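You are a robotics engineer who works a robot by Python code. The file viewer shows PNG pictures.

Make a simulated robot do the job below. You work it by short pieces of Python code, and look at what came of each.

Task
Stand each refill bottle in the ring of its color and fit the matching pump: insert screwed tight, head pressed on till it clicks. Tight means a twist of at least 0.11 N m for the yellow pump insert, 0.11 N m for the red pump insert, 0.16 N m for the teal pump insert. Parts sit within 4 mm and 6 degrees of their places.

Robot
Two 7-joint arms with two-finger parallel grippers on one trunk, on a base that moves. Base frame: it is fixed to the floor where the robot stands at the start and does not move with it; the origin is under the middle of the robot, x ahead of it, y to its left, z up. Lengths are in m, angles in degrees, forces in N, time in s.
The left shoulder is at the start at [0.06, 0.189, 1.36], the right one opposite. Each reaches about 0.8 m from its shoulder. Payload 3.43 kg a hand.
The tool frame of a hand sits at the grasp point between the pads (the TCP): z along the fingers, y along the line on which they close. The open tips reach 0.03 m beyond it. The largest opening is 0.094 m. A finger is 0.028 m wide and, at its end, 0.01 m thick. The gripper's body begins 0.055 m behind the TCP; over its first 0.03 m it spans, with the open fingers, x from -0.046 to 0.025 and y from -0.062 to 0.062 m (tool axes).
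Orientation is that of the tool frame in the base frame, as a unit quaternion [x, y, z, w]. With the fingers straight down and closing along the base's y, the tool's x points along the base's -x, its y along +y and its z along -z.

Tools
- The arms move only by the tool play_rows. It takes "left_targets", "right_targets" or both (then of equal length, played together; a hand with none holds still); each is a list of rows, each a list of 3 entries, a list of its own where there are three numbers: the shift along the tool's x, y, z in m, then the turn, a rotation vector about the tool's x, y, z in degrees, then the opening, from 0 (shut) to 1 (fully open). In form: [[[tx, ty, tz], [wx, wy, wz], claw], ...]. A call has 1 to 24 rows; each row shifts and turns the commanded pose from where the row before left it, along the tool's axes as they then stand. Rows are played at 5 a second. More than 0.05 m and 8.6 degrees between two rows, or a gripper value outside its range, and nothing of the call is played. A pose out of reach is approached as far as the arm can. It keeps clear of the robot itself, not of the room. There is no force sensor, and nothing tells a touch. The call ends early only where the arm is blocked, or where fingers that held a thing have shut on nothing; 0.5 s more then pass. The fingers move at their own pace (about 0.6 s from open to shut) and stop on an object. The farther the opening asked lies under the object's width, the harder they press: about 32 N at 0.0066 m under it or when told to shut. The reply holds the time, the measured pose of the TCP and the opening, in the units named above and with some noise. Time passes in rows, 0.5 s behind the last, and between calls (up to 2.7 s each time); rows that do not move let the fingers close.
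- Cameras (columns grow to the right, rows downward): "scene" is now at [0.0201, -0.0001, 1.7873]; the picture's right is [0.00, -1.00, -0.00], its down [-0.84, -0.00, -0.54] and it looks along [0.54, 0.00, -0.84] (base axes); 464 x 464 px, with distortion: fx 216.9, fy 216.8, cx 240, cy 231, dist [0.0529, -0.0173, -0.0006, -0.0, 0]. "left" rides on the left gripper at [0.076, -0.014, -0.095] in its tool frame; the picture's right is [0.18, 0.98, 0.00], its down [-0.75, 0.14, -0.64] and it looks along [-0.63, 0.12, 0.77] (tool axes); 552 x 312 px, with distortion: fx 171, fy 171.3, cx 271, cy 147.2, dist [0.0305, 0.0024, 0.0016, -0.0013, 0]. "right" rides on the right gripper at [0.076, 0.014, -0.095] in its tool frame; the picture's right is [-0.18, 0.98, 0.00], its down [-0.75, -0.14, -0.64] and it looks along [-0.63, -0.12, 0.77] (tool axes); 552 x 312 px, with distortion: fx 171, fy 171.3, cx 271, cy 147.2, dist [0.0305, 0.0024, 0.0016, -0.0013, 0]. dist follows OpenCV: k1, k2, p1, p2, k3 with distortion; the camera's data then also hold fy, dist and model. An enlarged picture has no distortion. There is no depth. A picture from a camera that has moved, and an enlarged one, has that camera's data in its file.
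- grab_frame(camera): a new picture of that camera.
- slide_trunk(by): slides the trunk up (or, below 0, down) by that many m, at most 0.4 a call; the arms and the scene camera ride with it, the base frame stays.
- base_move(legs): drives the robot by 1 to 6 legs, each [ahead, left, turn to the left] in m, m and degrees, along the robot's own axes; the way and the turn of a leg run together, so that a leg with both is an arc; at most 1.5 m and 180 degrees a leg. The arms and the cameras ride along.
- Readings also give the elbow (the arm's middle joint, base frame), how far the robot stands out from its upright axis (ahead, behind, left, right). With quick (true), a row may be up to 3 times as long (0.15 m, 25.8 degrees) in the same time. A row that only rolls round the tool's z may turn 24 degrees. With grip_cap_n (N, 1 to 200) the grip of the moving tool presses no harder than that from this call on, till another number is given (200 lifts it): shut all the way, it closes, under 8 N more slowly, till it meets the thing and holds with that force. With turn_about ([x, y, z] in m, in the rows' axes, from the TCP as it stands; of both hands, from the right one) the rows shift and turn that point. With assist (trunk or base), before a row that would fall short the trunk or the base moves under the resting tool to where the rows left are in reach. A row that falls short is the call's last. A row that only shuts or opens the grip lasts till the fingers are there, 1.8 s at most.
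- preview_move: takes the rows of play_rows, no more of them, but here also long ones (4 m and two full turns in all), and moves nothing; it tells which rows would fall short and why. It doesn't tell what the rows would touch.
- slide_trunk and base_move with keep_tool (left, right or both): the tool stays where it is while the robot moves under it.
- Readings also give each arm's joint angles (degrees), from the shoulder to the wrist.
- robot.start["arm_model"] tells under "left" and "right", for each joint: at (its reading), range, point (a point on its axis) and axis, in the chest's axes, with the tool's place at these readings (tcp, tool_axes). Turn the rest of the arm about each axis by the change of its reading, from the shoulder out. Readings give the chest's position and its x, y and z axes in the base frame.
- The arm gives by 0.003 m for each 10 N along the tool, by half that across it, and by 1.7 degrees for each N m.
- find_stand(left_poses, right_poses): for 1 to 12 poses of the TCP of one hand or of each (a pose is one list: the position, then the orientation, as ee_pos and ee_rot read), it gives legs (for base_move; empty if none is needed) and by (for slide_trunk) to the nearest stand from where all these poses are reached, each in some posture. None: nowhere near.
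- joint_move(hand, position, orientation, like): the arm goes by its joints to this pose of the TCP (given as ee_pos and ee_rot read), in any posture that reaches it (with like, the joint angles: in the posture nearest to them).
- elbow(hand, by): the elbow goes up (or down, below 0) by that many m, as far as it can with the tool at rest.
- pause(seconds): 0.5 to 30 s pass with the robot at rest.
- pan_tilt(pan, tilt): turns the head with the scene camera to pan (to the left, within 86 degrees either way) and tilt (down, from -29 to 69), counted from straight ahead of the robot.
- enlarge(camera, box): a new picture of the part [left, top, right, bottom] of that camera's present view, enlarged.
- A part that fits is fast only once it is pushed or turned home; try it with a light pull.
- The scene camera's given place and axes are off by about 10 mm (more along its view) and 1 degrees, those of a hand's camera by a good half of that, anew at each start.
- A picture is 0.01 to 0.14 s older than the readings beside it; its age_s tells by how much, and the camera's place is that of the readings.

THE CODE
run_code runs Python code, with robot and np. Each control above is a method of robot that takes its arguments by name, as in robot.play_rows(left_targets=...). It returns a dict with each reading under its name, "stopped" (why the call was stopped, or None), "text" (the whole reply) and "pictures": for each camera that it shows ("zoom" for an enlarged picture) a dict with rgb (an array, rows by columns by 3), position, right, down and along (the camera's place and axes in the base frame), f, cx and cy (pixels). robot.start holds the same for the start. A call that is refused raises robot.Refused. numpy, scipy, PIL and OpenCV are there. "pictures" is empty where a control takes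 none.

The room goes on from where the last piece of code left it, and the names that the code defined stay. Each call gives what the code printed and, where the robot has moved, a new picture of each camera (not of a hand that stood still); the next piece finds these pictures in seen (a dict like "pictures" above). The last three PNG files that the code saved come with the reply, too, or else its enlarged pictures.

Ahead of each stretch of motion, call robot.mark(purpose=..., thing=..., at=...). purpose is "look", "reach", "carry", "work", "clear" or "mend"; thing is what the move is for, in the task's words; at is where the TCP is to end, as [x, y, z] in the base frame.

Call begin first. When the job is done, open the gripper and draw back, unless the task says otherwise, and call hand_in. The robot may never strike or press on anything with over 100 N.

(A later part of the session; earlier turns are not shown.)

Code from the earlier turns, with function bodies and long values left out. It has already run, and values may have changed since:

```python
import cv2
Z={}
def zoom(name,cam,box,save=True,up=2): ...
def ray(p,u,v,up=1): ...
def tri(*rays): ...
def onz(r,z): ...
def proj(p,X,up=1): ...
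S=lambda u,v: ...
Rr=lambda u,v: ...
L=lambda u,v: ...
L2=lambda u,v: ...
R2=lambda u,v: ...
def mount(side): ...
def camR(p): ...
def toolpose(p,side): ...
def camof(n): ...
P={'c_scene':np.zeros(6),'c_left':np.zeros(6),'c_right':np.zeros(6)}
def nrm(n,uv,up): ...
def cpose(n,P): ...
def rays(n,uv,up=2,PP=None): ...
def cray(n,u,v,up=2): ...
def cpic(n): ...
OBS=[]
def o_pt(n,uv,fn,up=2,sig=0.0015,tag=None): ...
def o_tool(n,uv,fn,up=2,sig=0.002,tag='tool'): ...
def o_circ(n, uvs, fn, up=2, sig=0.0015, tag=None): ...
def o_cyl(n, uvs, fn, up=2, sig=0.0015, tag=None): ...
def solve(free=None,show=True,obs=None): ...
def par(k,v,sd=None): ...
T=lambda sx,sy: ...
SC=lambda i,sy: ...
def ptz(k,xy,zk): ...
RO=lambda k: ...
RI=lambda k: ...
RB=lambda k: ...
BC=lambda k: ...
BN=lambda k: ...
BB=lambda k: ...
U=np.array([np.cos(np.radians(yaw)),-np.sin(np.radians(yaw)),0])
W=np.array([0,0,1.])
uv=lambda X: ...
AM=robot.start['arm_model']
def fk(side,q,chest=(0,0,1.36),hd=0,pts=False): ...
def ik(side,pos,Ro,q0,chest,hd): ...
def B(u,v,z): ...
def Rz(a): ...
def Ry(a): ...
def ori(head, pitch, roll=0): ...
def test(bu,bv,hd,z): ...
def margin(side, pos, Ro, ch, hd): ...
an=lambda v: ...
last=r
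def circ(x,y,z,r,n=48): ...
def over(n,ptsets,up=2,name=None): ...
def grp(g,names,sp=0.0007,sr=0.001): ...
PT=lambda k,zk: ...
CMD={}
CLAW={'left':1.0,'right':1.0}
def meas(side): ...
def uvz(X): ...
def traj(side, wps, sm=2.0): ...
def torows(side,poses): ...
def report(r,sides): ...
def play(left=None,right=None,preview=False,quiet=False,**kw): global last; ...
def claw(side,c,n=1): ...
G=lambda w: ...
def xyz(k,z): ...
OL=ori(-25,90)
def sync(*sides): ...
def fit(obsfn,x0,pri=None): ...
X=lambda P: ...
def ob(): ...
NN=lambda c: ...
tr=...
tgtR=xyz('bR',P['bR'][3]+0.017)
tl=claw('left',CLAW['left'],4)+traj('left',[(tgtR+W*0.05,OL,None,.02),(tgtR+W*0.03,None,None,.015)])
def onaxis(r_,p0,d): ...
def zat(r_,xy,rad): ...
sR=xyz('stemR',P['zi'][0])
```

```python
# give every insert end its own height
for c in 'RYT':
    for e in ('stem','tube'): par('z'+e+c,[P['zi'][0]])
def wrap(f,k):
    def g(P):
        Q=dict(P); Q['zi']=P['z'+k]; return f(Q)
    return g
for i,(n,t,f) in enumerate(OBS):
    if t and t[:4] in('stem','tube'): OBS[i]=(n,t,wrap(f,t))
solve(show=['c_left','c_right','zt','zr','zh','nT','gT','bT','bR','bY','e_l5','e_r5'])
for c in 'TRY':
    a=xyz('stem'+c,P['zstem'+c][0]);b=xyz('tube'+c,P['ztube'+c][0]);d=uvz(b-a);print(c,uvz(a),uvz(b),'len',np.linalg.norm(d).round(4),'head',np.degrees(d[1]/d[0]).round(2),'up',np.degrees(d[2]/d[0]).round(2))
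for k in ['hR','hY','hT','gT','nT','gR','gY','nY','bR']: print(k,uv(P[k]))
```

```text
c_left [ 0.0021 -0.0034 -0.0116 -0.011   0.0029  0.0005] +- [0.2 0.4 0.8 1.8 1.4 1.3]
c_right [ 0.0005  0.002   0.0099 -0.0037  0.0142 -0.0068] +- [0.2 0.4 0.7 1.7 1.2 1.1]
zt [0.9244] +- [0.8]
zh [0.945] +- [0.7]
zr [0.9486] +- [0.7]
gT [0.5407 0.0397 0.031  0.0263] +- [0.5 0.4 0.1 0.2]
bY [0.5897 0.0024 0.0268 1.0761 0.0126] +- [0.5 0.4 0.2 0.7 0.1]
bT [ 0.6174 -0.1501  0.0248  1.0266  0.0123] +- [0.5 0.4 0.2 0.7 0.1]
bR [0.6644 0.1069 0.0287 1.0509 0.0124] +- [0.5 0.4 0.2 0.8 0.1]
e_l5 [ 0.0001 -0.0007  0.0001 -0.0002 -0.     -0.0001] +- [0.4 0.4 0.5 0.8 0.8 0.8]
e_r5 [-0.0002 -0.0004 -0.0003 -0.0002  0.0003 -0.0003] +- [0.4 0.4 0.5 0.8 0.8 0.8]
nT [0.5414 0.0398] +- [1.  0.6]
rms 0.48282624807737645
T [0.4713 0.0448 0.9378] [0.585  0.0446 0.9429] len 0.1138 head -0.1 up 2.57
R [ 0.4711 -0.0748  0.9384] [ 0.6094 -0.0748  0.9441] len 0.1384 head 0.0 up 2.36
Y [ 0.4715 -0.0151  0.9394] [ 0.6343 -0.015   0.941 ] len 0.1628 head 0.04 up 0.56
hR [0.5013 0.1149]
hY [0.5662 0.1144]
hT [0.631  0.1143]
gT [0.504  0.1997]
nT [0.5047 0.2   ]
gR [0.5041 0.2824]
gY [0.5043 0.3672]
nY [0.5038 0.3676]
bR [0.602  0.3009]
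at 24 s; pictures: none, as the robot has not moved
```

```python
sync('left','right')
def insgrasp(c,off=0.0035):
    a=xyz('stem'+c,P['zstem'+c][0]);b=xyz('tube'+c,P['ztube'+c][0]);d=(b-a)/np.linalg.norm(b-a)
    return a+0.0015*d+W*off,ori(0,-np.degrees(np.arcsin(d[2])))
gp,go=insgrasp('T')
tgtR=xyz('bR',P['bR'][3]+0.017)
tl=traj('left',[(tgtR+W*0.018,OL,G(.044),.015),(tgtR,OL,G(.04),.012)],sm=1.5); tl+=[(tgtR,OL,0.0)]*4
tr=traj('right',[(gp-U*0.03+W*0.007,go,G(.046),.015,7)])
print(len(tl),len(tr)); play(left=tl,right=tr,preview=True)
r=play(left=tl,right=tr,grip_cap_n=22)
zoom('s20','scene',[250,235,328,313])
```

```text
8 8
every row is in reach
left t 27.7 cmd [0.602  0.3009 1.0679] cam-cmd mm [-0.3  0.9  1. ] read-cmd [0.6 0.6 1.9] rot [0.08 0.18 0.11] gap 0.0242 q [-20.4, 69.3, -1.2, 82.2, 0.2, 29.8, -5.3]
right t 27.7 cmd [0.4428 0.0448 0.9483] cam-cmd mm [-0.9  1.3 -0.5] read-cmd [-0.1  0.8 -1.5] rot [ 0.19 -0.06  0.23] gap 0.0455 q [27.7, 105.7, 63.6, 31.4, -29.3, -110.9, -9.9]
at 28 s; pictures: scene, right, left, s20.png
```

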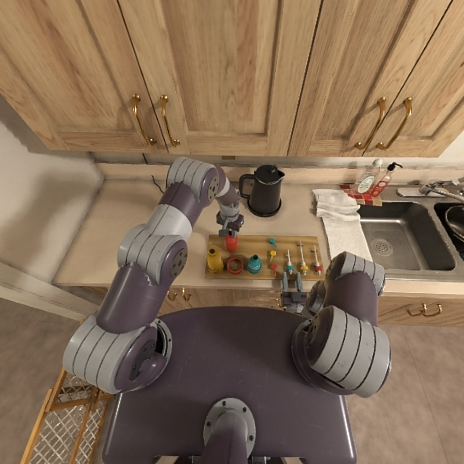

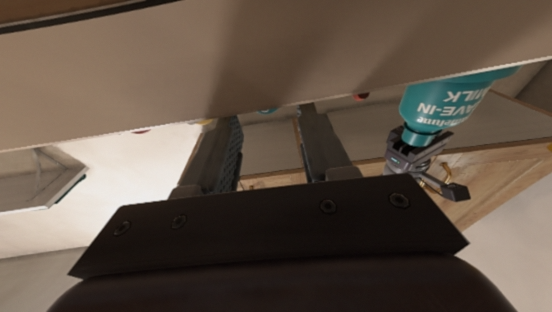

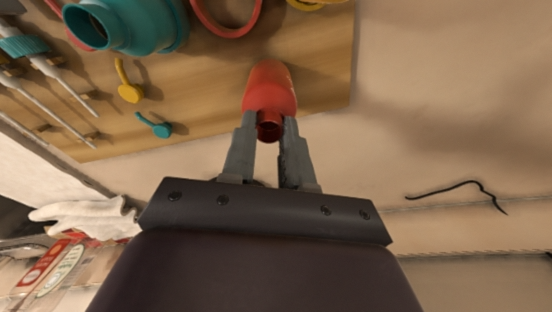

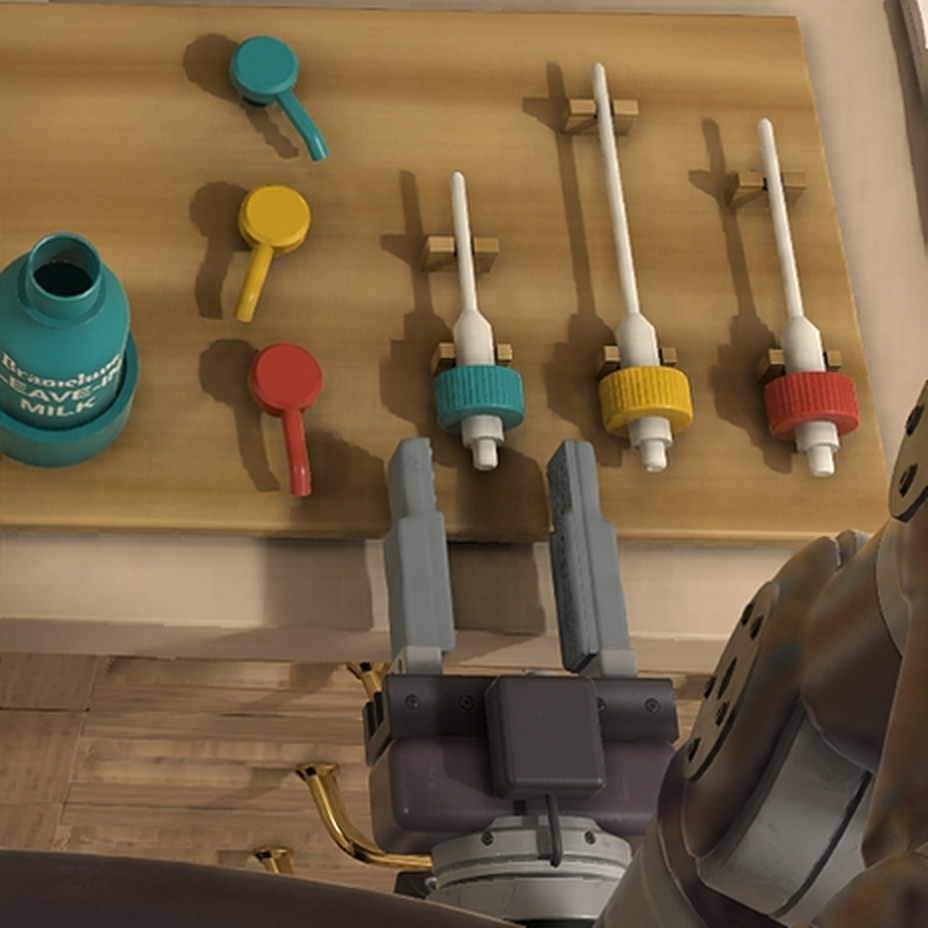

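```python
sync('left')
zgR=CMD['left'][0][2]
tl=traj('left',[(CMD['left'][0]+W*0.044,None,0,.016),(xyz('gR',zgR+.044),None,0,.02),(xyz('gR',zgR+.031),None,0,.01)],sm=2.5)
robot.mark(purpose='carry',thing='red refill bottle',at=xyz('gR',zgR).tolist())
r=play(left=tl)
zoom('l21','left',[225,42,315,110]);zoom('s21','scene',[200,215,278,293])
```

```text
left t 30.4 cmd [0.5041 0.2824 1.0999] cam-cmd mm [ 0.2  0.5 -0.4] read-cmd [1.3 0.1 1.2] rot [-0.15 -0.1  -0.  ] gap 0.0242 q [-27.8, 53.3, 6.5, 104.0, 0.5, 16.4, 1.8]
at 30 s; pictures: scene, left, l21.png, s21.png
```

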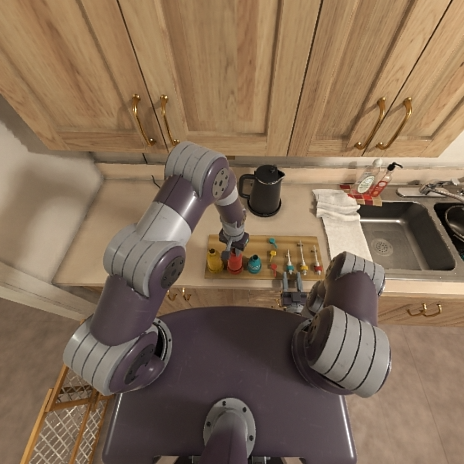

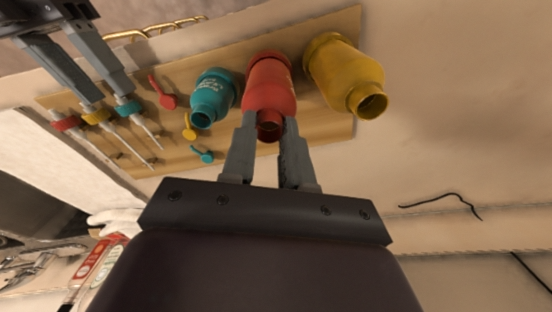

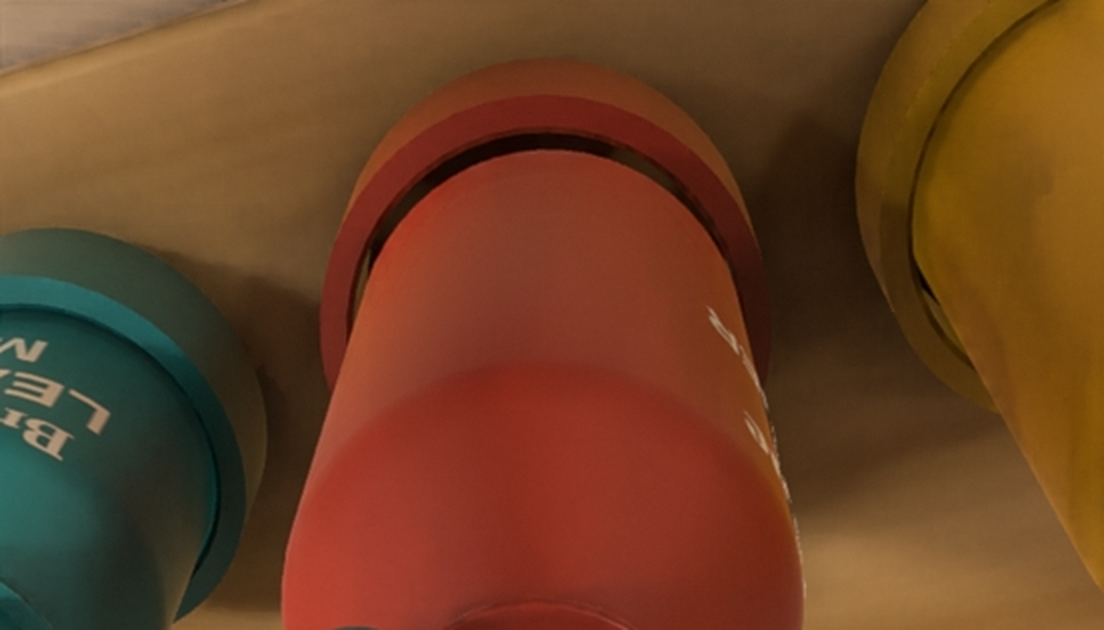

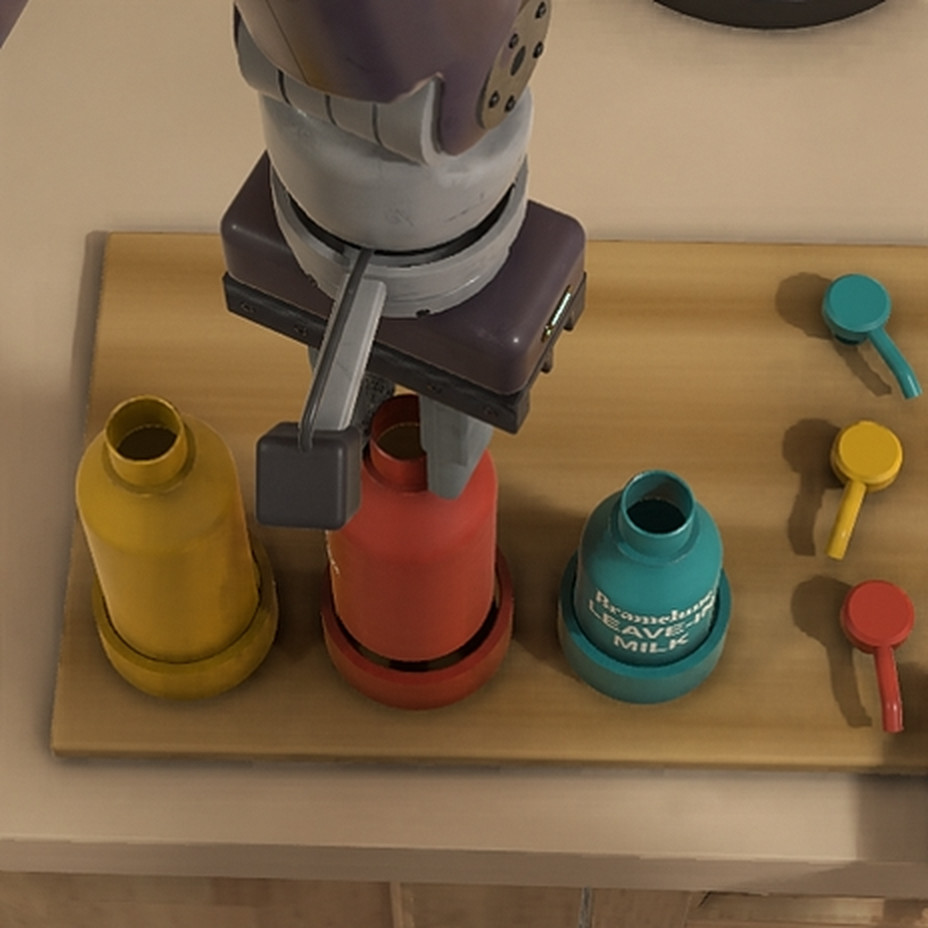

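```python
def ob():
    o_circ('l21',[(320,335),(772,330),(547,94)],X);o_circ('s21',[(321,597),(515,597),(416,685)],X)
xr=fit(ob,[*P['gR'][:2],P['zr'][0],P['gR'][2]],[.01,.01,.0002,.0002])
zb=P['zt'][0]+meas('left')[0][2]-zgR+0.002
def ob():
    o_circ('l21',[(547,150),(440,184),(655,182),(382,250),(715,245)],X);o_circ('s21',[(413,661),(360,642),(470,638)],X)
x=fit(ob,[*P['gR'][:2],zb,0.0285],[.01,.01,.001,.0003]); print('offset',uv(x[:2]-xr[:2]))
assert np.linalg.norm(x[:2]-xr[:2])<0.003
sync('left')
p0=CMD['left'][0]; dxy=np.r_[xr[:2]-x[:2],0]
tl=traj('left',[(p0+dxy-W*0.004,None,0,.005),(np.r_[(p0+dxy)[:2],zgR-0.001],None,0,.007)],sm=1.5)
r=play(left=tl)
zoom('l22','left',[180,25,400,150])
```

```text
_x [0.5658 0.1193 0.9486 0.0351] +- [0.4 0.3 0.2 0.2]
rms 0.3987248559452803
_x [0.565  0.1207 0.9571 0.0286] +- [0.4 0.3 1.  0.3]
rms 0.21053565150310466
offset [-0.0012  0.0011]
left t 32.3 cmd [0.5056 0.2819 1.0679] cam-cmd mm [ 1.   0.2 -0.3] read-cmd [ 1.2 -0.   0.7] rot [ 0.09  0.13 -0.02] gap 0.0242 q [-27.8, 58.1, 7.4, 100.3, 0.5, 14.3, 1.8]
at 32 s; pictures: scene, left, l22.png
```

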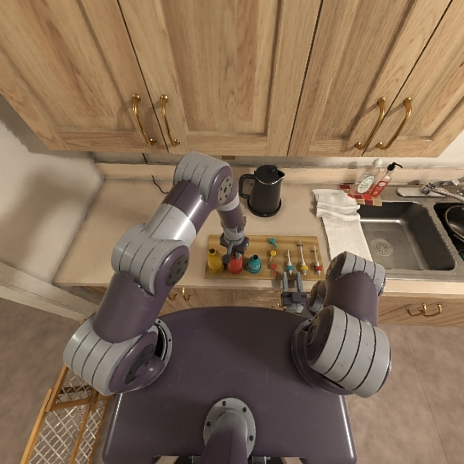

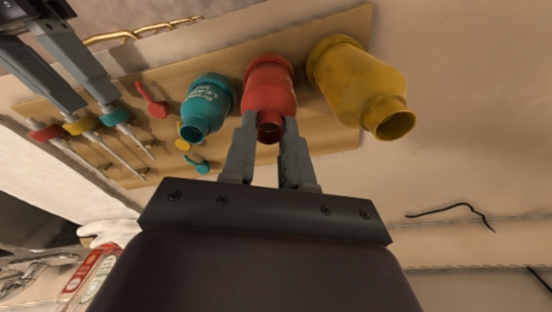

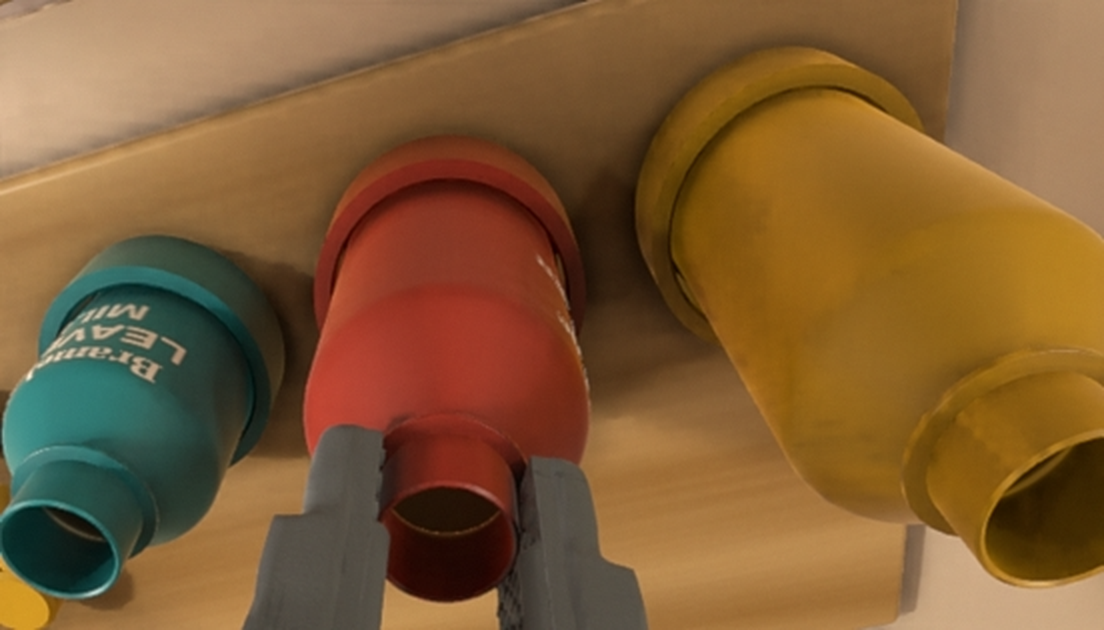

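```python
sync('left','right')
par('nR',P['gR'][:2])
ZH={'T':0.970,'R':0.975,'Y':0.98}
def holdpose(c,head=-5,pitch=12,back=0.016):
    Ro=ori(head,pitch); return xyz('n'+c,ZH[c])-Ro[:,2]*back,Ro
hp,ho=holdpose('T')
def pv(Ls,Rs):
    r=robot.preview_move(left_targets=torows('left',Ls),right_targets=torows('right',Rs)); print(r['text'])
gp,go=insgrasp('T')
Ls=[(B(.45,.29,1.085),ori(-20,75),.6),(B(.42,.23,1.02),ori(-8,35),.6),(hp-ho[:,2]*.06,ho,.65),(hp,ho,.65)]
Rs=[(CMD['right'][0],CMD['right'][1],.5)]*3+[(gp,go,.5),(gp+W*.05,go,.5),(B(.49,.1,1.14),ori(10,65,-90),.5),(xyz('nT',1.16),ori(20,90,-160),.5),(xyz('nT',1.04),ori(20,90,-160),.5)]+[(xyz('nT',1.04),ori(20,90,a),.5) for a in (-80,0,80,160)]
Ls+=[Ls[-1]]*(len(Rs)-len(Ls))
pv(Ls,Rs)
```

```text
left hand would fall short: row 2, 3, 4, 5, 6, 7, 8, 9, 10, 11 (row 2: the arm would meet the robot's body; short by 0.024 m and 10.0 degrees; the last pose is in reach with the trunk moved by -0.1 m; with assist the robot looks for a place from which the rows are in reach)
right hand would fall short: row 7, 8, 9, 10, 11, 12 (row 7: joint 5 at its end (1 is at the shoulder); short by 0.019 m and 15.0 degrees; the last pose is in reach with the trunk moved by -0.05 m; with assist the robot looks for a place from which the rows are in reach)
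at 32 s; pictures: scene
```

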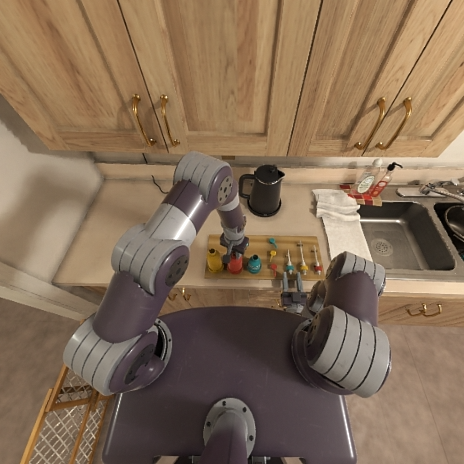

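```python
def pv1(side,Ls):
    r=robot.preview_move(**{side+'_targets':torows(side,Ls)}); return r['text'][:260]
print(uvz(np.array(last['chest position'])))
for c in 'TRY':
  v=uv(P['n'+c])[1]
  for pitch in (0,12,25,35):
    hp,ho=holdpose(c,head=-5,pitch=pitch,back=0.016)
    Ls=[(B(.52,v,1.05),ori(-20,75),.6),(hp+U*0.06,ho,.65)]+[(hp+U*d,ho,.65) for d in (0.04,0.02,0,-0.02,-0.04,-0.06)]
    print(c,pitch,pv1('left',Ls))
```

```text
[0.0995 0.2719 1.4093]
T 0 left hand would fall short: row 2, 3, 4, 5, 6, 7, 8 (row 2: the arm would meet the robot's body; short by 0.034 m and 30.0 degrees; the last pose is in reach with the trunk moved by -0.4 m; with assist the robot looks for a place from which the rows are in rea
T 12 left hand would fall short: row 2, 3, 4, 5, 6, 7, 8 (row 2: the arm would meet the robot's body; short by 0.021 m and 16.0 degrees; the last pose is in reach with the trunk moved by -0.35 m; with assist the robot looks for a place from which the rows are in re
T 25 left hand would fall short: row 2, 3, 4, 5, 6, 7, 8 (row 2: the arm would meet the robot's body; short by 0.005 m and 3.0 degrees; the last pose is in reach with the trunk moved by -0.3 m; with assist the robot looks for a place from which the rows are in reac
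T 35 left hand would fall short: row 6, 7, 8 (row 6: the arm would meet the robot's body; short by 0.019 m and 0.0 degrees; the last pose is in reach with the trunk moved by -0.3 m; with assist the robot looks for a place from which the rows are in reach)
R 0 left hand would fall short: row 2, 3, 4, 5, 6, 7, 8 (row 2: joint 3, 6, 7 at its end (1 is at the shoulder); short by 0.031 m and 30.0 degrees; the last pose is in reach with the trunk moved by -0.4 m; with assist the robot looks for a place from which the row
R 12 left hand would fall short: row 2, 3, 4, 5, 6, 7, 8 (row 2: joint 3, 6, 7 at its end (1 is at the shoulder); short by 0.019 m and 16.0 degrees; the last pose is in reach with the trunk moved by -0.35 m; with assist the robot looks for a place from which the ro
R 25 left hand would fall short: row 2, 3, 4, 5, 6, 7, 8 (row 2: the arm would meet the robot's body; short by 0.007 m and 5.0 degrees; the last pose is in reach with the trunk moved by -0.3 m; with assist the robot looks for a place from which the rows are in reac
R 35 left hand would fall short: row 4, 5, 6, 7, 8 (row 4: joint 3, 7 at its end (1 is at the shoulder); short by 0.011 m and 1.0 degrees; another posture of the arm reaches the last pose; with assist the robot looks for a place from which the rows are in reach)
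Y 0 left hand would fall short: row 7, 8 (row 7: the arm would meet the robot's body; short by 0.01 m and 0.0 degrees; no clear posture reaches the last pose from here; it does with the base -0.1 m ahead and 0.0 to the left; it does with the tool turned by [4.0, 1
Y 12 every row is in reach
Y 25 every row is in reach
Y 35 every row is in reach
at 32 s; pictures: scene
```

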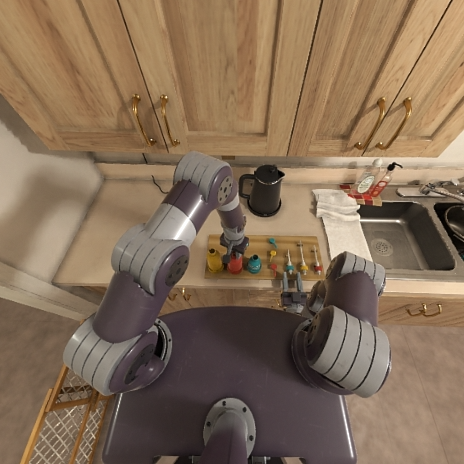

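```python
CH=np.array(last['chest position']); HD=last['robot x, y, heading'][2]
SH={s_:CH+Rz(HD)@np.array(AM[s_]['point'][1]) for s_ in ('left','right')}
def ph(side,p):
    d=uv(p-SH[side]); return np.degrees(np.arctan2(d[1],d[0]))
def inpl(side,p,pitch,roll=0): return ori(ph(side,p),pitch,roll)
print(uvz(SH['left']),uvz(SH['right']))
for c in 'TR':
  v=uv(P['n'+c])[1]
  for pitch in (0,12,25,35):
    hp,ho=holdpose(c,head=-5,pitch=pitch,back=0.016)
    p1=B(.52,.28,1.05)
    Ls=[(p1,inpl('left',p1,90),.6),(p1,inpl('left',p1,45),.6),(hp+U*0.06,ho,.65)]+[(hp+U*d,ho,.65) for d in (0.04,0.02,0,-0.02,-0.04,-0.06)]
    print(c,pitch,pv1('left',Ls))
```

```text
[0.1563 0.4615 1.4097] [0.1597 0.084  1.4098]
T 0 left hand would fall short: row 3, 4, 5, 6, 7, 8, 9 (row 3: the arm would meet the robot's body; short by 0.015 m and 7.0 degrees; the last pose is in reach with the trunk moved by -0.4 m; with assist the robot looks for a place from which the rows are in reac
T 12 left hand would fall short: row 4, 5, 6, 7, 8, 9 (row 4: the arm would meet the robot's body; short by 0.006 m and 0.0 degrees; the last pose is in reach with the trunk moved by -0.35 m; with assist the robot looks for a place from which the rows are in reach)
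T 25 left hand would fall short: row 6, 7, 8, 9 (row 6: the arm would meet the robot's body; short by 0.008 m and 0.0 degrees; the last pose is in reach with the trunk moved by -0.3 m; with assist the robot looks for a place from which the rows are in reach)
T 35 left hand would fall short: row 9 (row 9: the arm would meet the robot's body; short by 0.02 m and 0.0 degrees; the last pose is in reach with the trunk moved by -0.3 m; with assist the robot looks for a place from which the rows are in reach)
R 0 left hand would fall short: row 5, 6, 7, 8, 9 (row 5: the arm would meet the robot's body; short by 0.019 m and 0.0 degrees; the last pose is in reach with the trunk moved by -0.4 m; with assist the robot looks for a place from which the rows are in reach)
R 12 left hand would fall short: row 7, 8, 9 (row 7: the arm would meet the robot's body; short by 0.016 m and 0.0 degrees; the last pose is in reach with the trunk moved by -0.35 m; with assist the robot looks for a place from which the rows are in reach)
R 25 left hand would fall short: row 8, 9 (row 8: the arm would meet the robot's body; short by 0.009 m and 0.0 degrees; the last pose is in reach with the trunk moved by -0.3 m; with assist the robot looks for a place from which the rows are in reach)
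R 35 every row is in reach
at 32 s; pictures: scene
```

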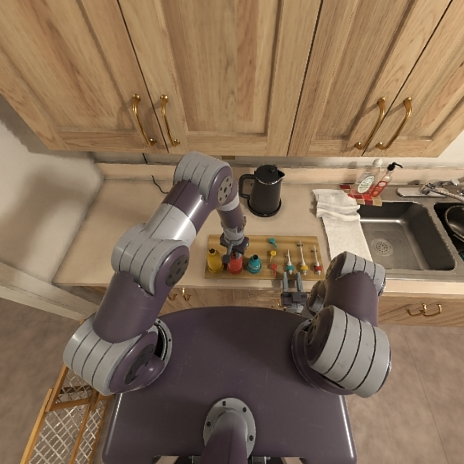

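```python
def teststand(du,dv,dz=0,pitch=18):
    s=-B(du,dv,dz); print('== stand shift',du,dv,dz)
    hp,ho=holdpose('T',head=-6,pitch=pitch); hp=hp+s; p1=B(.50,.28,1.08)+s
    Ls=[(p1,inpl('left',p1,90),.6),(p1,inpl('left',p1,45),.6)]+[(hp+U*d,ho,.65) for d in (0.02,0,-0.02,-0.04,-0.06)]
    print(' L',pv1('left',Ls)[:150])
    g,go=insgrasp('Y'); g=g+s; p1=B(.5,.05,1.1)+s; p2=xyz('nY',1.09)+s; p3=xyz('nY',1.25)+s; p4=xyz('hT',0.965)+s
    print(' Rins',pv1('right',[(g,go,.5),(g-U*.03+W*.007,go,.5)])[:150])
    for nm,p_ in (('Y',p2),('Ytop',p3),('hT',p4)): print('  ',nm,margin('right',p_,ori(0,90),CH,HD))
for a in ((-.03,-.10),(-.02,-.12),(-.05,-.06),(-.04,-.04,-.08),(0,-.12),(0,-.10,-.05)): teststand(*a)
```

```text
== stand shift -0.03 -0.1 0
 L every row is in reach
 Rins every row is in reach
   Y (7, array([45., 71., 12., 50., 48.]))
   Ytop (-7, array([45., 51., 11., 56., 62.]))
   hT (11, array([14., 89., 14., 32., 44.]))
== stand shift -0.02 -0.12 0
 L every row is in reach
 Rins every row is in reach
   Y (5, array([47., 73.,  9., 48., 50.]))
   Ytop (-9, array([47., 53., 11., 52., 64.]))
   hT (13, array([17., 88., 14., 36., 42.]))
== stand shift -0.05 -0.06 0
 L every row is in reach
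 Rins every row is in reach
   Y (11, array([41., 68., 10., 57., 44.]))
   Ytop (-3, array([41., 52.,  4., 66., 58.]))
   hT (7, array([ 9., 95.,  8., 29., 48.]))
== stand shift -0.04 -0.04 -0.08
 L every row is in reach
 Rins every row is in reach
   Y (9, array([40., 51., 16., 67., 46.]))
   Ytop (-11, array([40., 39.,  9., 66., 66.]))
   hT (13, array([ 7., 71., 18., 48., 42.]))
== stand shift 0 -0.12 0
 L left hand would fall short: row 7 (row 7: the arm would meet the robot's body; short by 0.023 m and 0.0 degrees; the last pose is in reach with the tr
 Rins every row is in reach
   Y (9, array([49., 70.,  9., 54., 46.]))
   Ytop (-5, array([49., 52.,  6., 61., 60.]))
   hT (19, array([17., 82., 18., 44., 36.]))
== stand shift 0 -0.1 -0.05
 L left hand would fall short: row 7 (row 7: the arm would meet the robot's body; short by 0.021 m and 0.0 degrees; the last pose is in reach with the tr
 Rins every row is in reach
   Y (9, array([48., 58., 14., 61., 46.]))
   Ytop (-9, array([48., 44.,  9., 63., 64.]))
   hT (21, array([15., 71., 19., 56., 34.]))
at 32 s; pictures: scene
```

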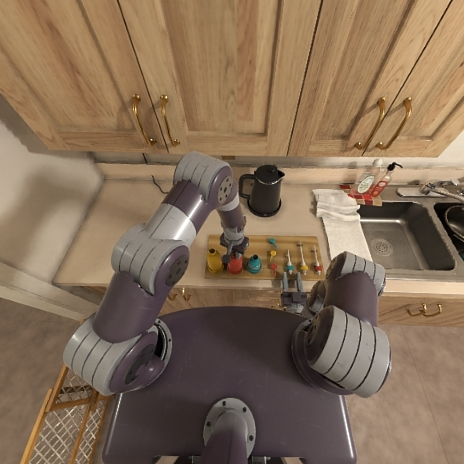

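```python
for a in ((-.035,-.07,0,15),(-.04,-.06,0,15),(-.03,-.08,0,15),(-.04,-.08,0,15)): teststand(*a)
sync('left','right')
robot.mark(purpose='clear',thing='red refill bottle',at=(CMD['left'][0]+W*0.035).tolist())
play(left=claw('left',G(.046)),quiet=True)
gp,go=insgrasp('T')
tl=traj('left',[(CMD['left'][0]+W*0.035,None,G(.06),.012)])
tr=traj('right',[(gp-U*0.012+W*0.001,go,G(.044),.012),(gp,go,G(.042),.008)],sm=1.5)
robot.mark(purpose='reach',thing='teal pump insert',at=gp.tolist())
r=play(left=tl,right=tr)
zoom('s23','scene',[250,235,328,313]);zoom('l23','left',[60,60,190,160])
```

```text
== stand shift -0.035 -0.07 0
 L left hand would fall short: row 7 (row 7: the arm would meet the robot's body; short by 0.021 m and 0.0 degrees; the last pose is in reach with the tr
 Rins every row is in reach
   Y (11, array([43., 65., 17., 54., 44.]))
   Ytop (-3, array([43., 47., 12., 63., 58.]))
   hT (12, array([11., 90., 10., 38., 42.]))
== stand shift -0.04 -0.06 0
 L left hand would fall short: row 6, 7 (row 6: the arm would meet the robot's body; short by 0.008 m and 0.0 degrees; the last pose is in reach with the
 Rins every row is in reach
   Y (13, array([41., 67., 10., 61., 42.]))
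   Ytop (-1, array([41., 52., -0., 72., 56.]))
   hT (11, array([10., 90., 12., 33., 44.]))
== stand shift -0.03 -0.08 0
 L left hand would fall short: row 7 (row 7: the arm would meet the robot's body; short by 0.021 m and 0.0 degrees; the last pose is in reach with the tr
 Rins every row is in reach
   Y (11, array([44., 67., 12., 56., 44.]))
   Ytop (-3, array([44., 50.,  6., 65., 58.]))
   hT (13, array([12., 88., 14., 36., 42.]))
== stand shift -0.04 -0.08 0
 L left hand would fall short: row 7 (row 7: the arm would meet the robot's body; short by 0.014 m and 0.0 degrees; the last pose is in reach with the tr
 Rins every row is in reach
   Y (9, array([43., 69., 12., 53., 46.]))
   Ytop (-5, array([43., 51.,  9., 60., 60.]))
   hT (9, array([12., 92., 12., 30., 46.]))
left t 34.3 cmd [0.5065 0.2821 1.1026] cam-cmd mm [-1.  -1.2  1.5] read-cmd [-0.5 -1.8  1.1] rot [ 0.16 -0.27  0.04] gap 0.0589 q [-28.1, 52.5, 6.8, 103.7, -0.6, 16.9, 3.2]
right t 34.3 cmd [0.4728 0.0448 0.9413] cam-cmd mm [-0.1  0.2 -2.2] read-cmd [-0.7 -0.8 -2. ] rot [ 0.33 -0.    0.31] gap 0.0426 q [21.2, 107.0, 59.2, 30.1, -21.8, -107.7, -5.8]
at 34 s; pictures: scene, right, left, s23.png, l23.png
```

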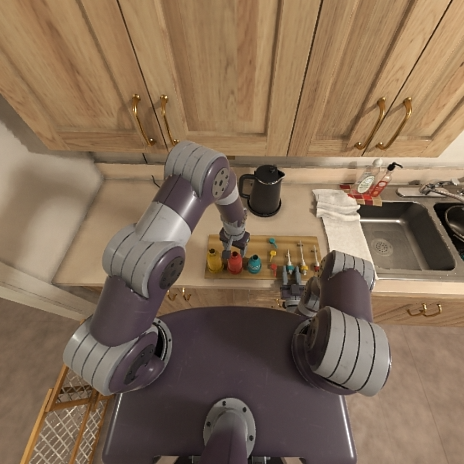

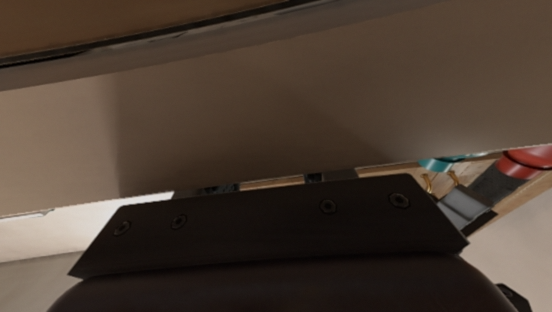

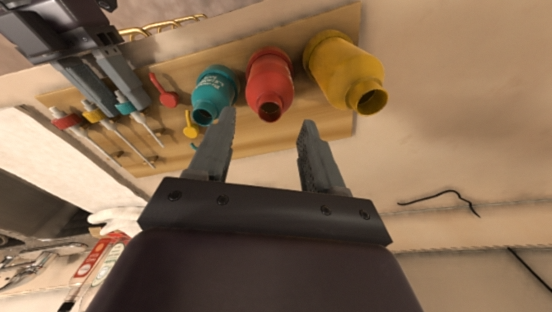

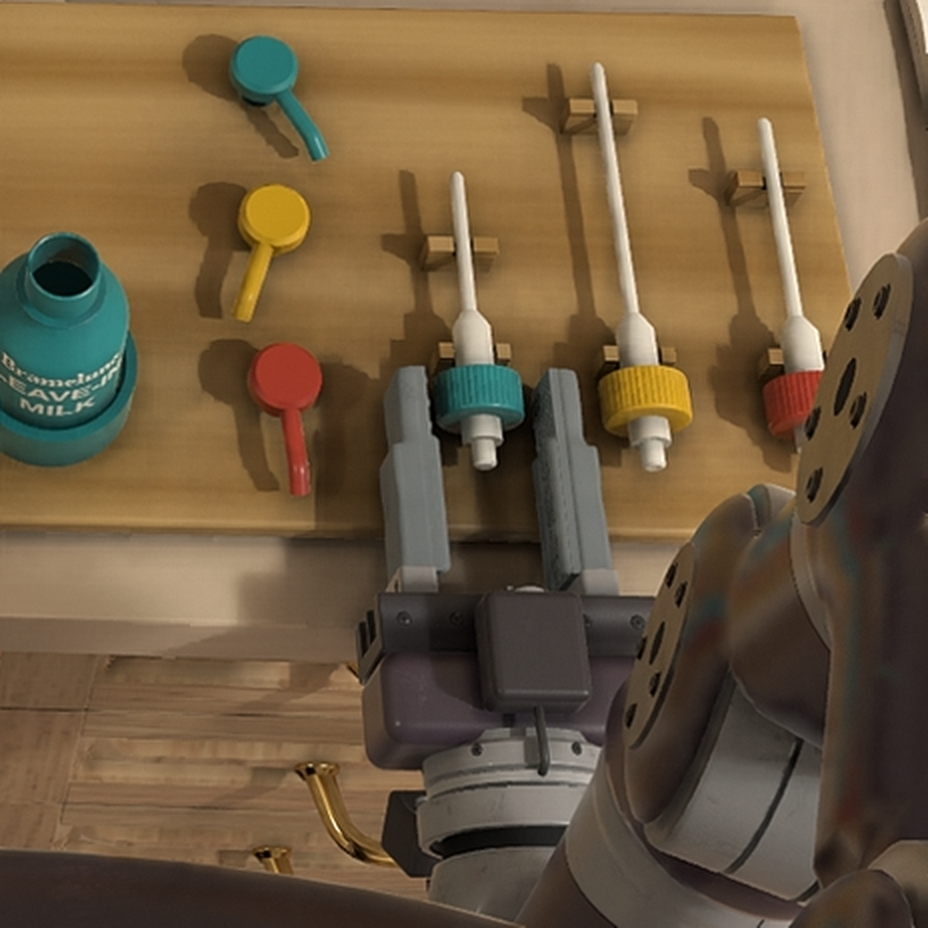

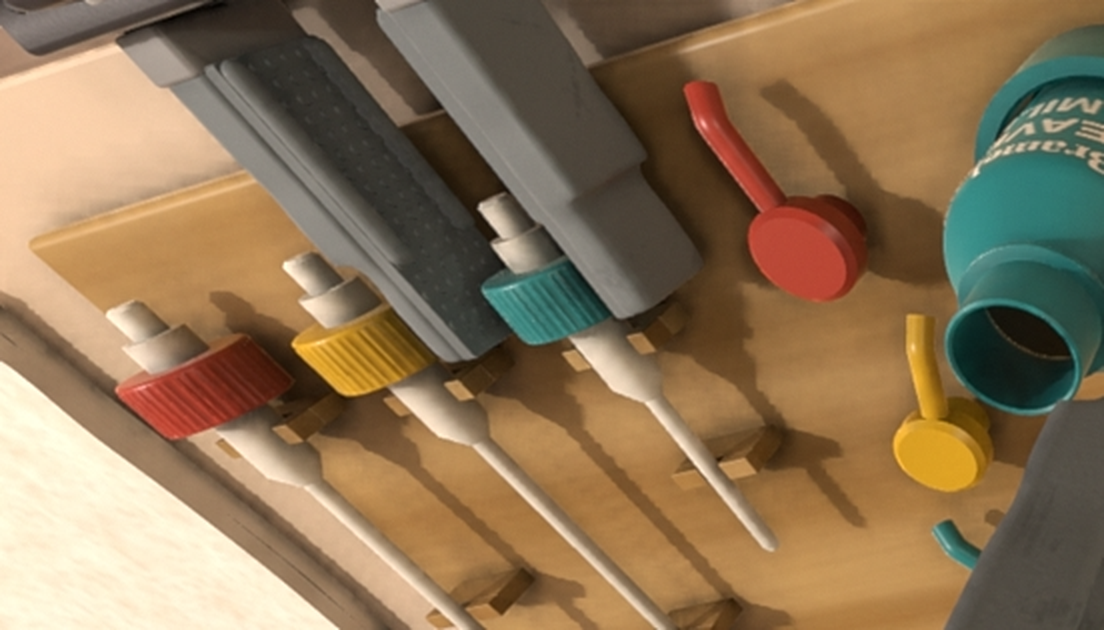

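```python
sync('right')
r=play(right=claw('right',0),grip_cap_n=15)
robot.mark(purpose='carry',thing='teal pump insert',at=xyz('nT',1.045).tolist())
p0=CMD['right'][0]; p1=B(.485,.075,1.06)
tr=traj('right',[(p0+W*0.03,None,0,.012),(p1,inpl('right',p1,25),0,.03)])
play(right=tr,preview=True)
r=play(right=tr)
zoom('r24','right',[215,45,325,165]);zoom('l24','left',[0,60,190,220])
```

```text
right t 35.8 cmd [0.4727 0.045  0.9391] cam-cmd mm [0.1 0.2 0.5] read-cmd [-0.6 -0.7  0.1] rot [-0.34 -0.23 -0.62] gap 0.0299 q [20.3, 107.3, 59.0, 30.0, -20.5, -108.1, -5.7]
every row is in reach
right t 37.8 cmd [0.485 0.075 1.06 ] cam-cmd mm [-0.6 -0.3  1.2] read-cmd [0.9 0.8 1. ] rot [-0.5   0.04 -0.43] gap 0.0299 q [1.4, 43.8, 81.1, 80.1, 1.3, -90.0, 0.1]
at 38 s; pictures: scene, right, r24.png, l24.png
```

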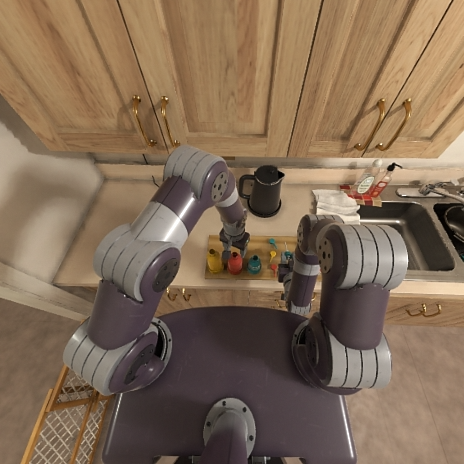

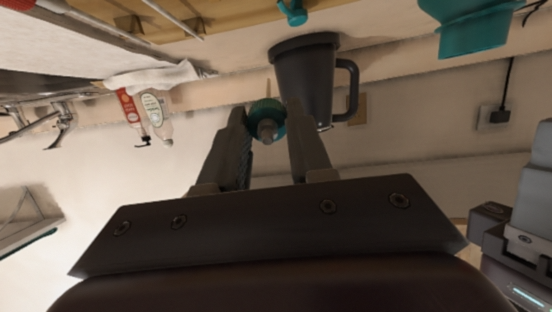

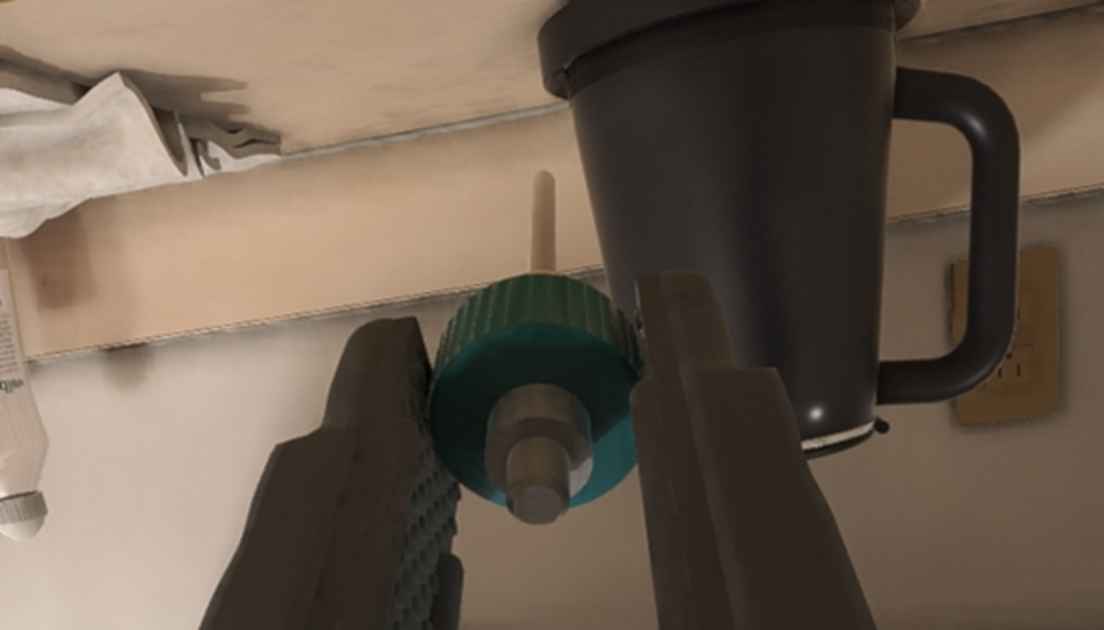

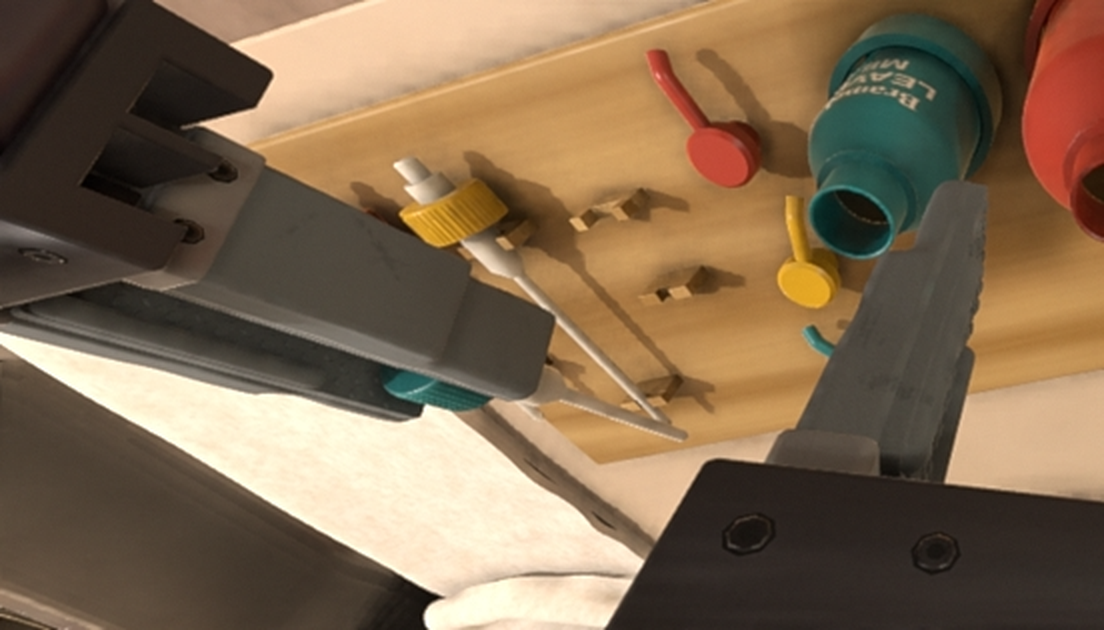

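```python
def toolray(n,u,v,up=2):
    side=camof(n); t,M0=mount(side); c=P['c_'+side]; return t+M0@c[:3],M0@cv2.Rodrigues(c[3:].copy())[0]@nrm(n,[u,v],up)[0]
tp,Rt=toolpose(Z['r24'],'right')
Xt,e=tri(cray('r24',543,176),cray('l24',683,436)); print('tip in tool',(Rt.T@(Xt-tp)).round(4),e)
print('stem',onz(toolray('r24',537,503),-0.0015),'tip',onz(toolray('r24',543,176),0.1123))
robot.mark(purpose='reach',thing='teal refill bottle',at=holdpose('T',-6,16)[0].tolist())
r=robot.base_move(legs=[[-0.035,-0.085,0]]); last=r; print(r['text'])
```

```text
tip in tool [0.0021 0.0001 0.1142] [0.0001, 0.0001]
stem [ 0.0013 -0.0001 -0.0015] tip [0.0026 0.0002 0.1123]
time_s: 39.5
left_ee_pos: [0.5071, 0.0433, 1.104]
left_ee_rot: [0.362, 0.932, 0.003, 0.001]
left_finger_gap: 0.0589
left_joint angles: [-28.1, 47.6, 17.5, 96.9, -0.6, 17.9, 3.1]
left_elbow: [0.4257, 0.1285, 1.5531]
right_ee_pos: [0.4258, -0.1476, 1.0612]
right_ee_rot: [0.141, 0.831, -0.093, 0.53]
right_finger_gap: 0.0299
right_joint angles: [1.4, 43.9, 81.0, 80.0, 1.3, -90.0, 0.1]
right_elbow: [0.3267, -0.1089, 1.4101]
trunk travel left (down, up): [-0.985, 0.005]
robot x, y, heading: [0.1139, 0.1581, -16.8]
stands out: [0.46, 0.261, 0.275, 0.266]
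chest position: [0.1175, 0.1545, 1.4134]
chest axes: [[0.9574, -0.2889, -0.0009], [0.2889, 0.9574, 0.0023], [0.0002, -0.0025, 1.0]]
head pan, tilt: [0.2, 57.0]
at 39 s; pictures: scene, right, left
```

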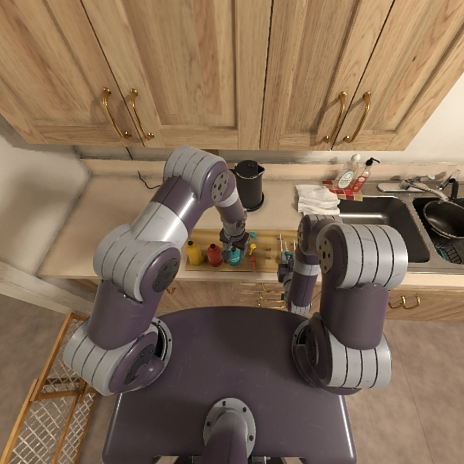

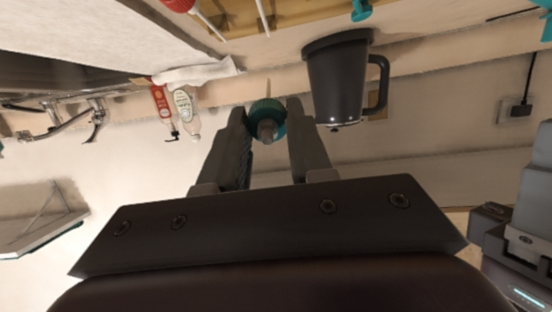

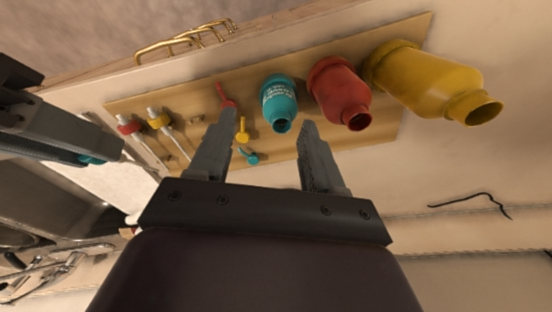

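```python
sync('left','right')
CH=np.array(last['chest position']); HD=last['robot x, y, heading'][2]
SH={s_:CH+Rz(HD)@np.array(AM[s_]['point'][1]) for s_ in ('left','right')}
zoom('l25','left',[230,50,390,160],save=False)
neck=lambda c:circ(*P['n'+c],P['b'+c][3],P['b'+c][4]); ring=lambda c:circ(*P['g'+c][:2],P['zr'][0],P['g'+c][2])
over('l25',[neck('T'),neck('R'),ring('T'),ring('R')])
def swing(side,keys,claws,v=0.035,n=24,wv=8.3):
    # keys: (s,pos,pitch,roll,heading offset from the arm's plane)
    ss=[k[0] for k in keys]; out=[]
    for s in np.linspace(ss[0],ss[-1],n+1)[1:]:
        p=np.array([np.interp(s,ss,[k[1][j] for k in keys]) for j in range(3)])
        pi,ro,dh=[np.interp(s,ss,[k[j] for k in keys]) for j in (2,3,4)]
        out.append((p,ori(ph(side,p)+dh,pi,ro),float(np.interp(s,ss,claws)),v,wv))
    return out
hp,ho=holdpose('T',-5,16)
p1=B(.457,.2,1.075)
tl=traj('left',[(p1,inpl('left',p1,55),G(.062),.03),(hp-ho[:,2]*0.035+W*0.012,ho,G(.064),.025)])
p0=CMD['right'][0]; top=xyz('nT',P['bT'][3]+0.114+0.012)
tr=traj('right',swing('right',[(0,p0,25,0,0),(.45,B(.48,.04,1.16),70,-65,0),(.7,B(.495,.11,1.175),90,-105,0),(.93,top+W*.01,90,-150,0),(1,top,90,-160,0)],[0]*5))
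print(len(tl),len(tr)); play(left=tl,right=tr,preview=True)
Ls=tl[1::2]+[tl[-1],(hp,ho,.6)]; Rs=tr[1::2]+[tr[-1]]+[(xyz('nT',1.04),inpl('right',top,90,a),0) for a in (-160,-80,0,80,160)]
Ls+=[Ls[-1]]*(len(Rs)-len(Ls)); pv(Ls,Rs)
```

```text
12 27
every row is in reach
every row is in reach
at 39 s; pictures: scene, l25.png
```

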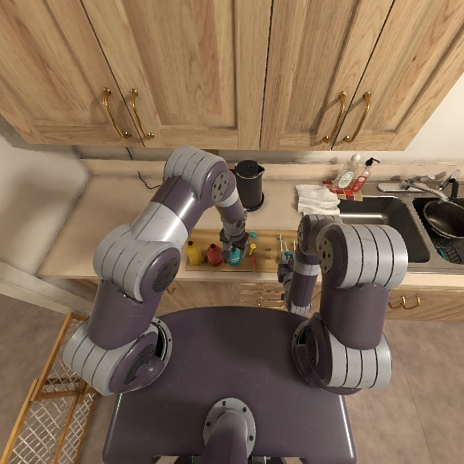

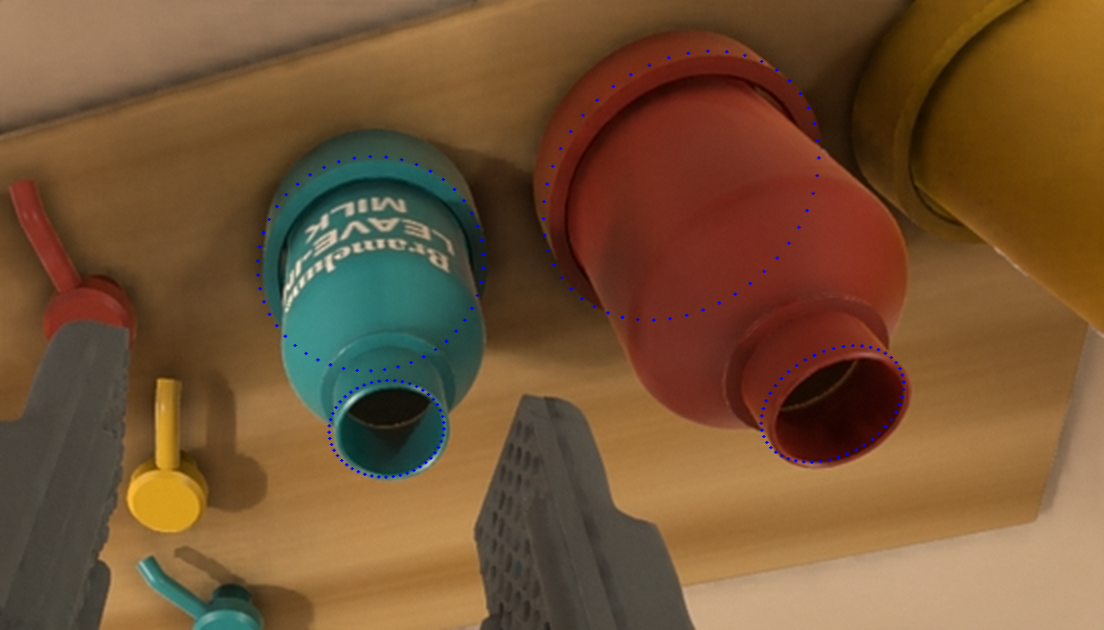

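```python
tr=traj('right',swing('right',[(0,p0,25,0,0),(.5,B(.48,.04,1.16),70,-60,0),(.75,B(.495,.12,1.175),90,-95,0),(.94,top+W*.008,90,-122,0),(1,top,90,-128,0)],[0]*5,wv=8.4))
print(len(tr))
robot.mark(purpose='carry',thing='teal pump insert',at=xyz('nT',1.045).tolist())
r=play(left=tl,right=tr)
zoom('r26','right',[230,45,310,115]);zoom('l26','left',[170,30,370,190]);zoom('s26','scene',[195,215,273,293])
```

```text
23
left t 45.5 cmd [0.4559 0.2043 0.9961] cam-cmd mm [ 0.1 -0.1 -0.3] read-cmd [-0.4  0.5  0.1] rot [-0.21  0.24 -0.15] gap 0.062 q [-48.8, 72.5, 60.6, 62.1, 40.9, -85.2, 10.6]
right t 45.5 cmd [0.5047 0.2    1.1526] cam-cmd mm [ 1.   2.3 -0.1] read-cmd [-0.9  3.4 -1.3] rot [-0.05  0.18 -0.17] gap 0.0299 q [-27.9, 38.7, 26.6, 83.1, -0.4, 31.7, -127.6]
at 46 s; pictures: scene, right, left, r26.png, l26.png, s26.png
```

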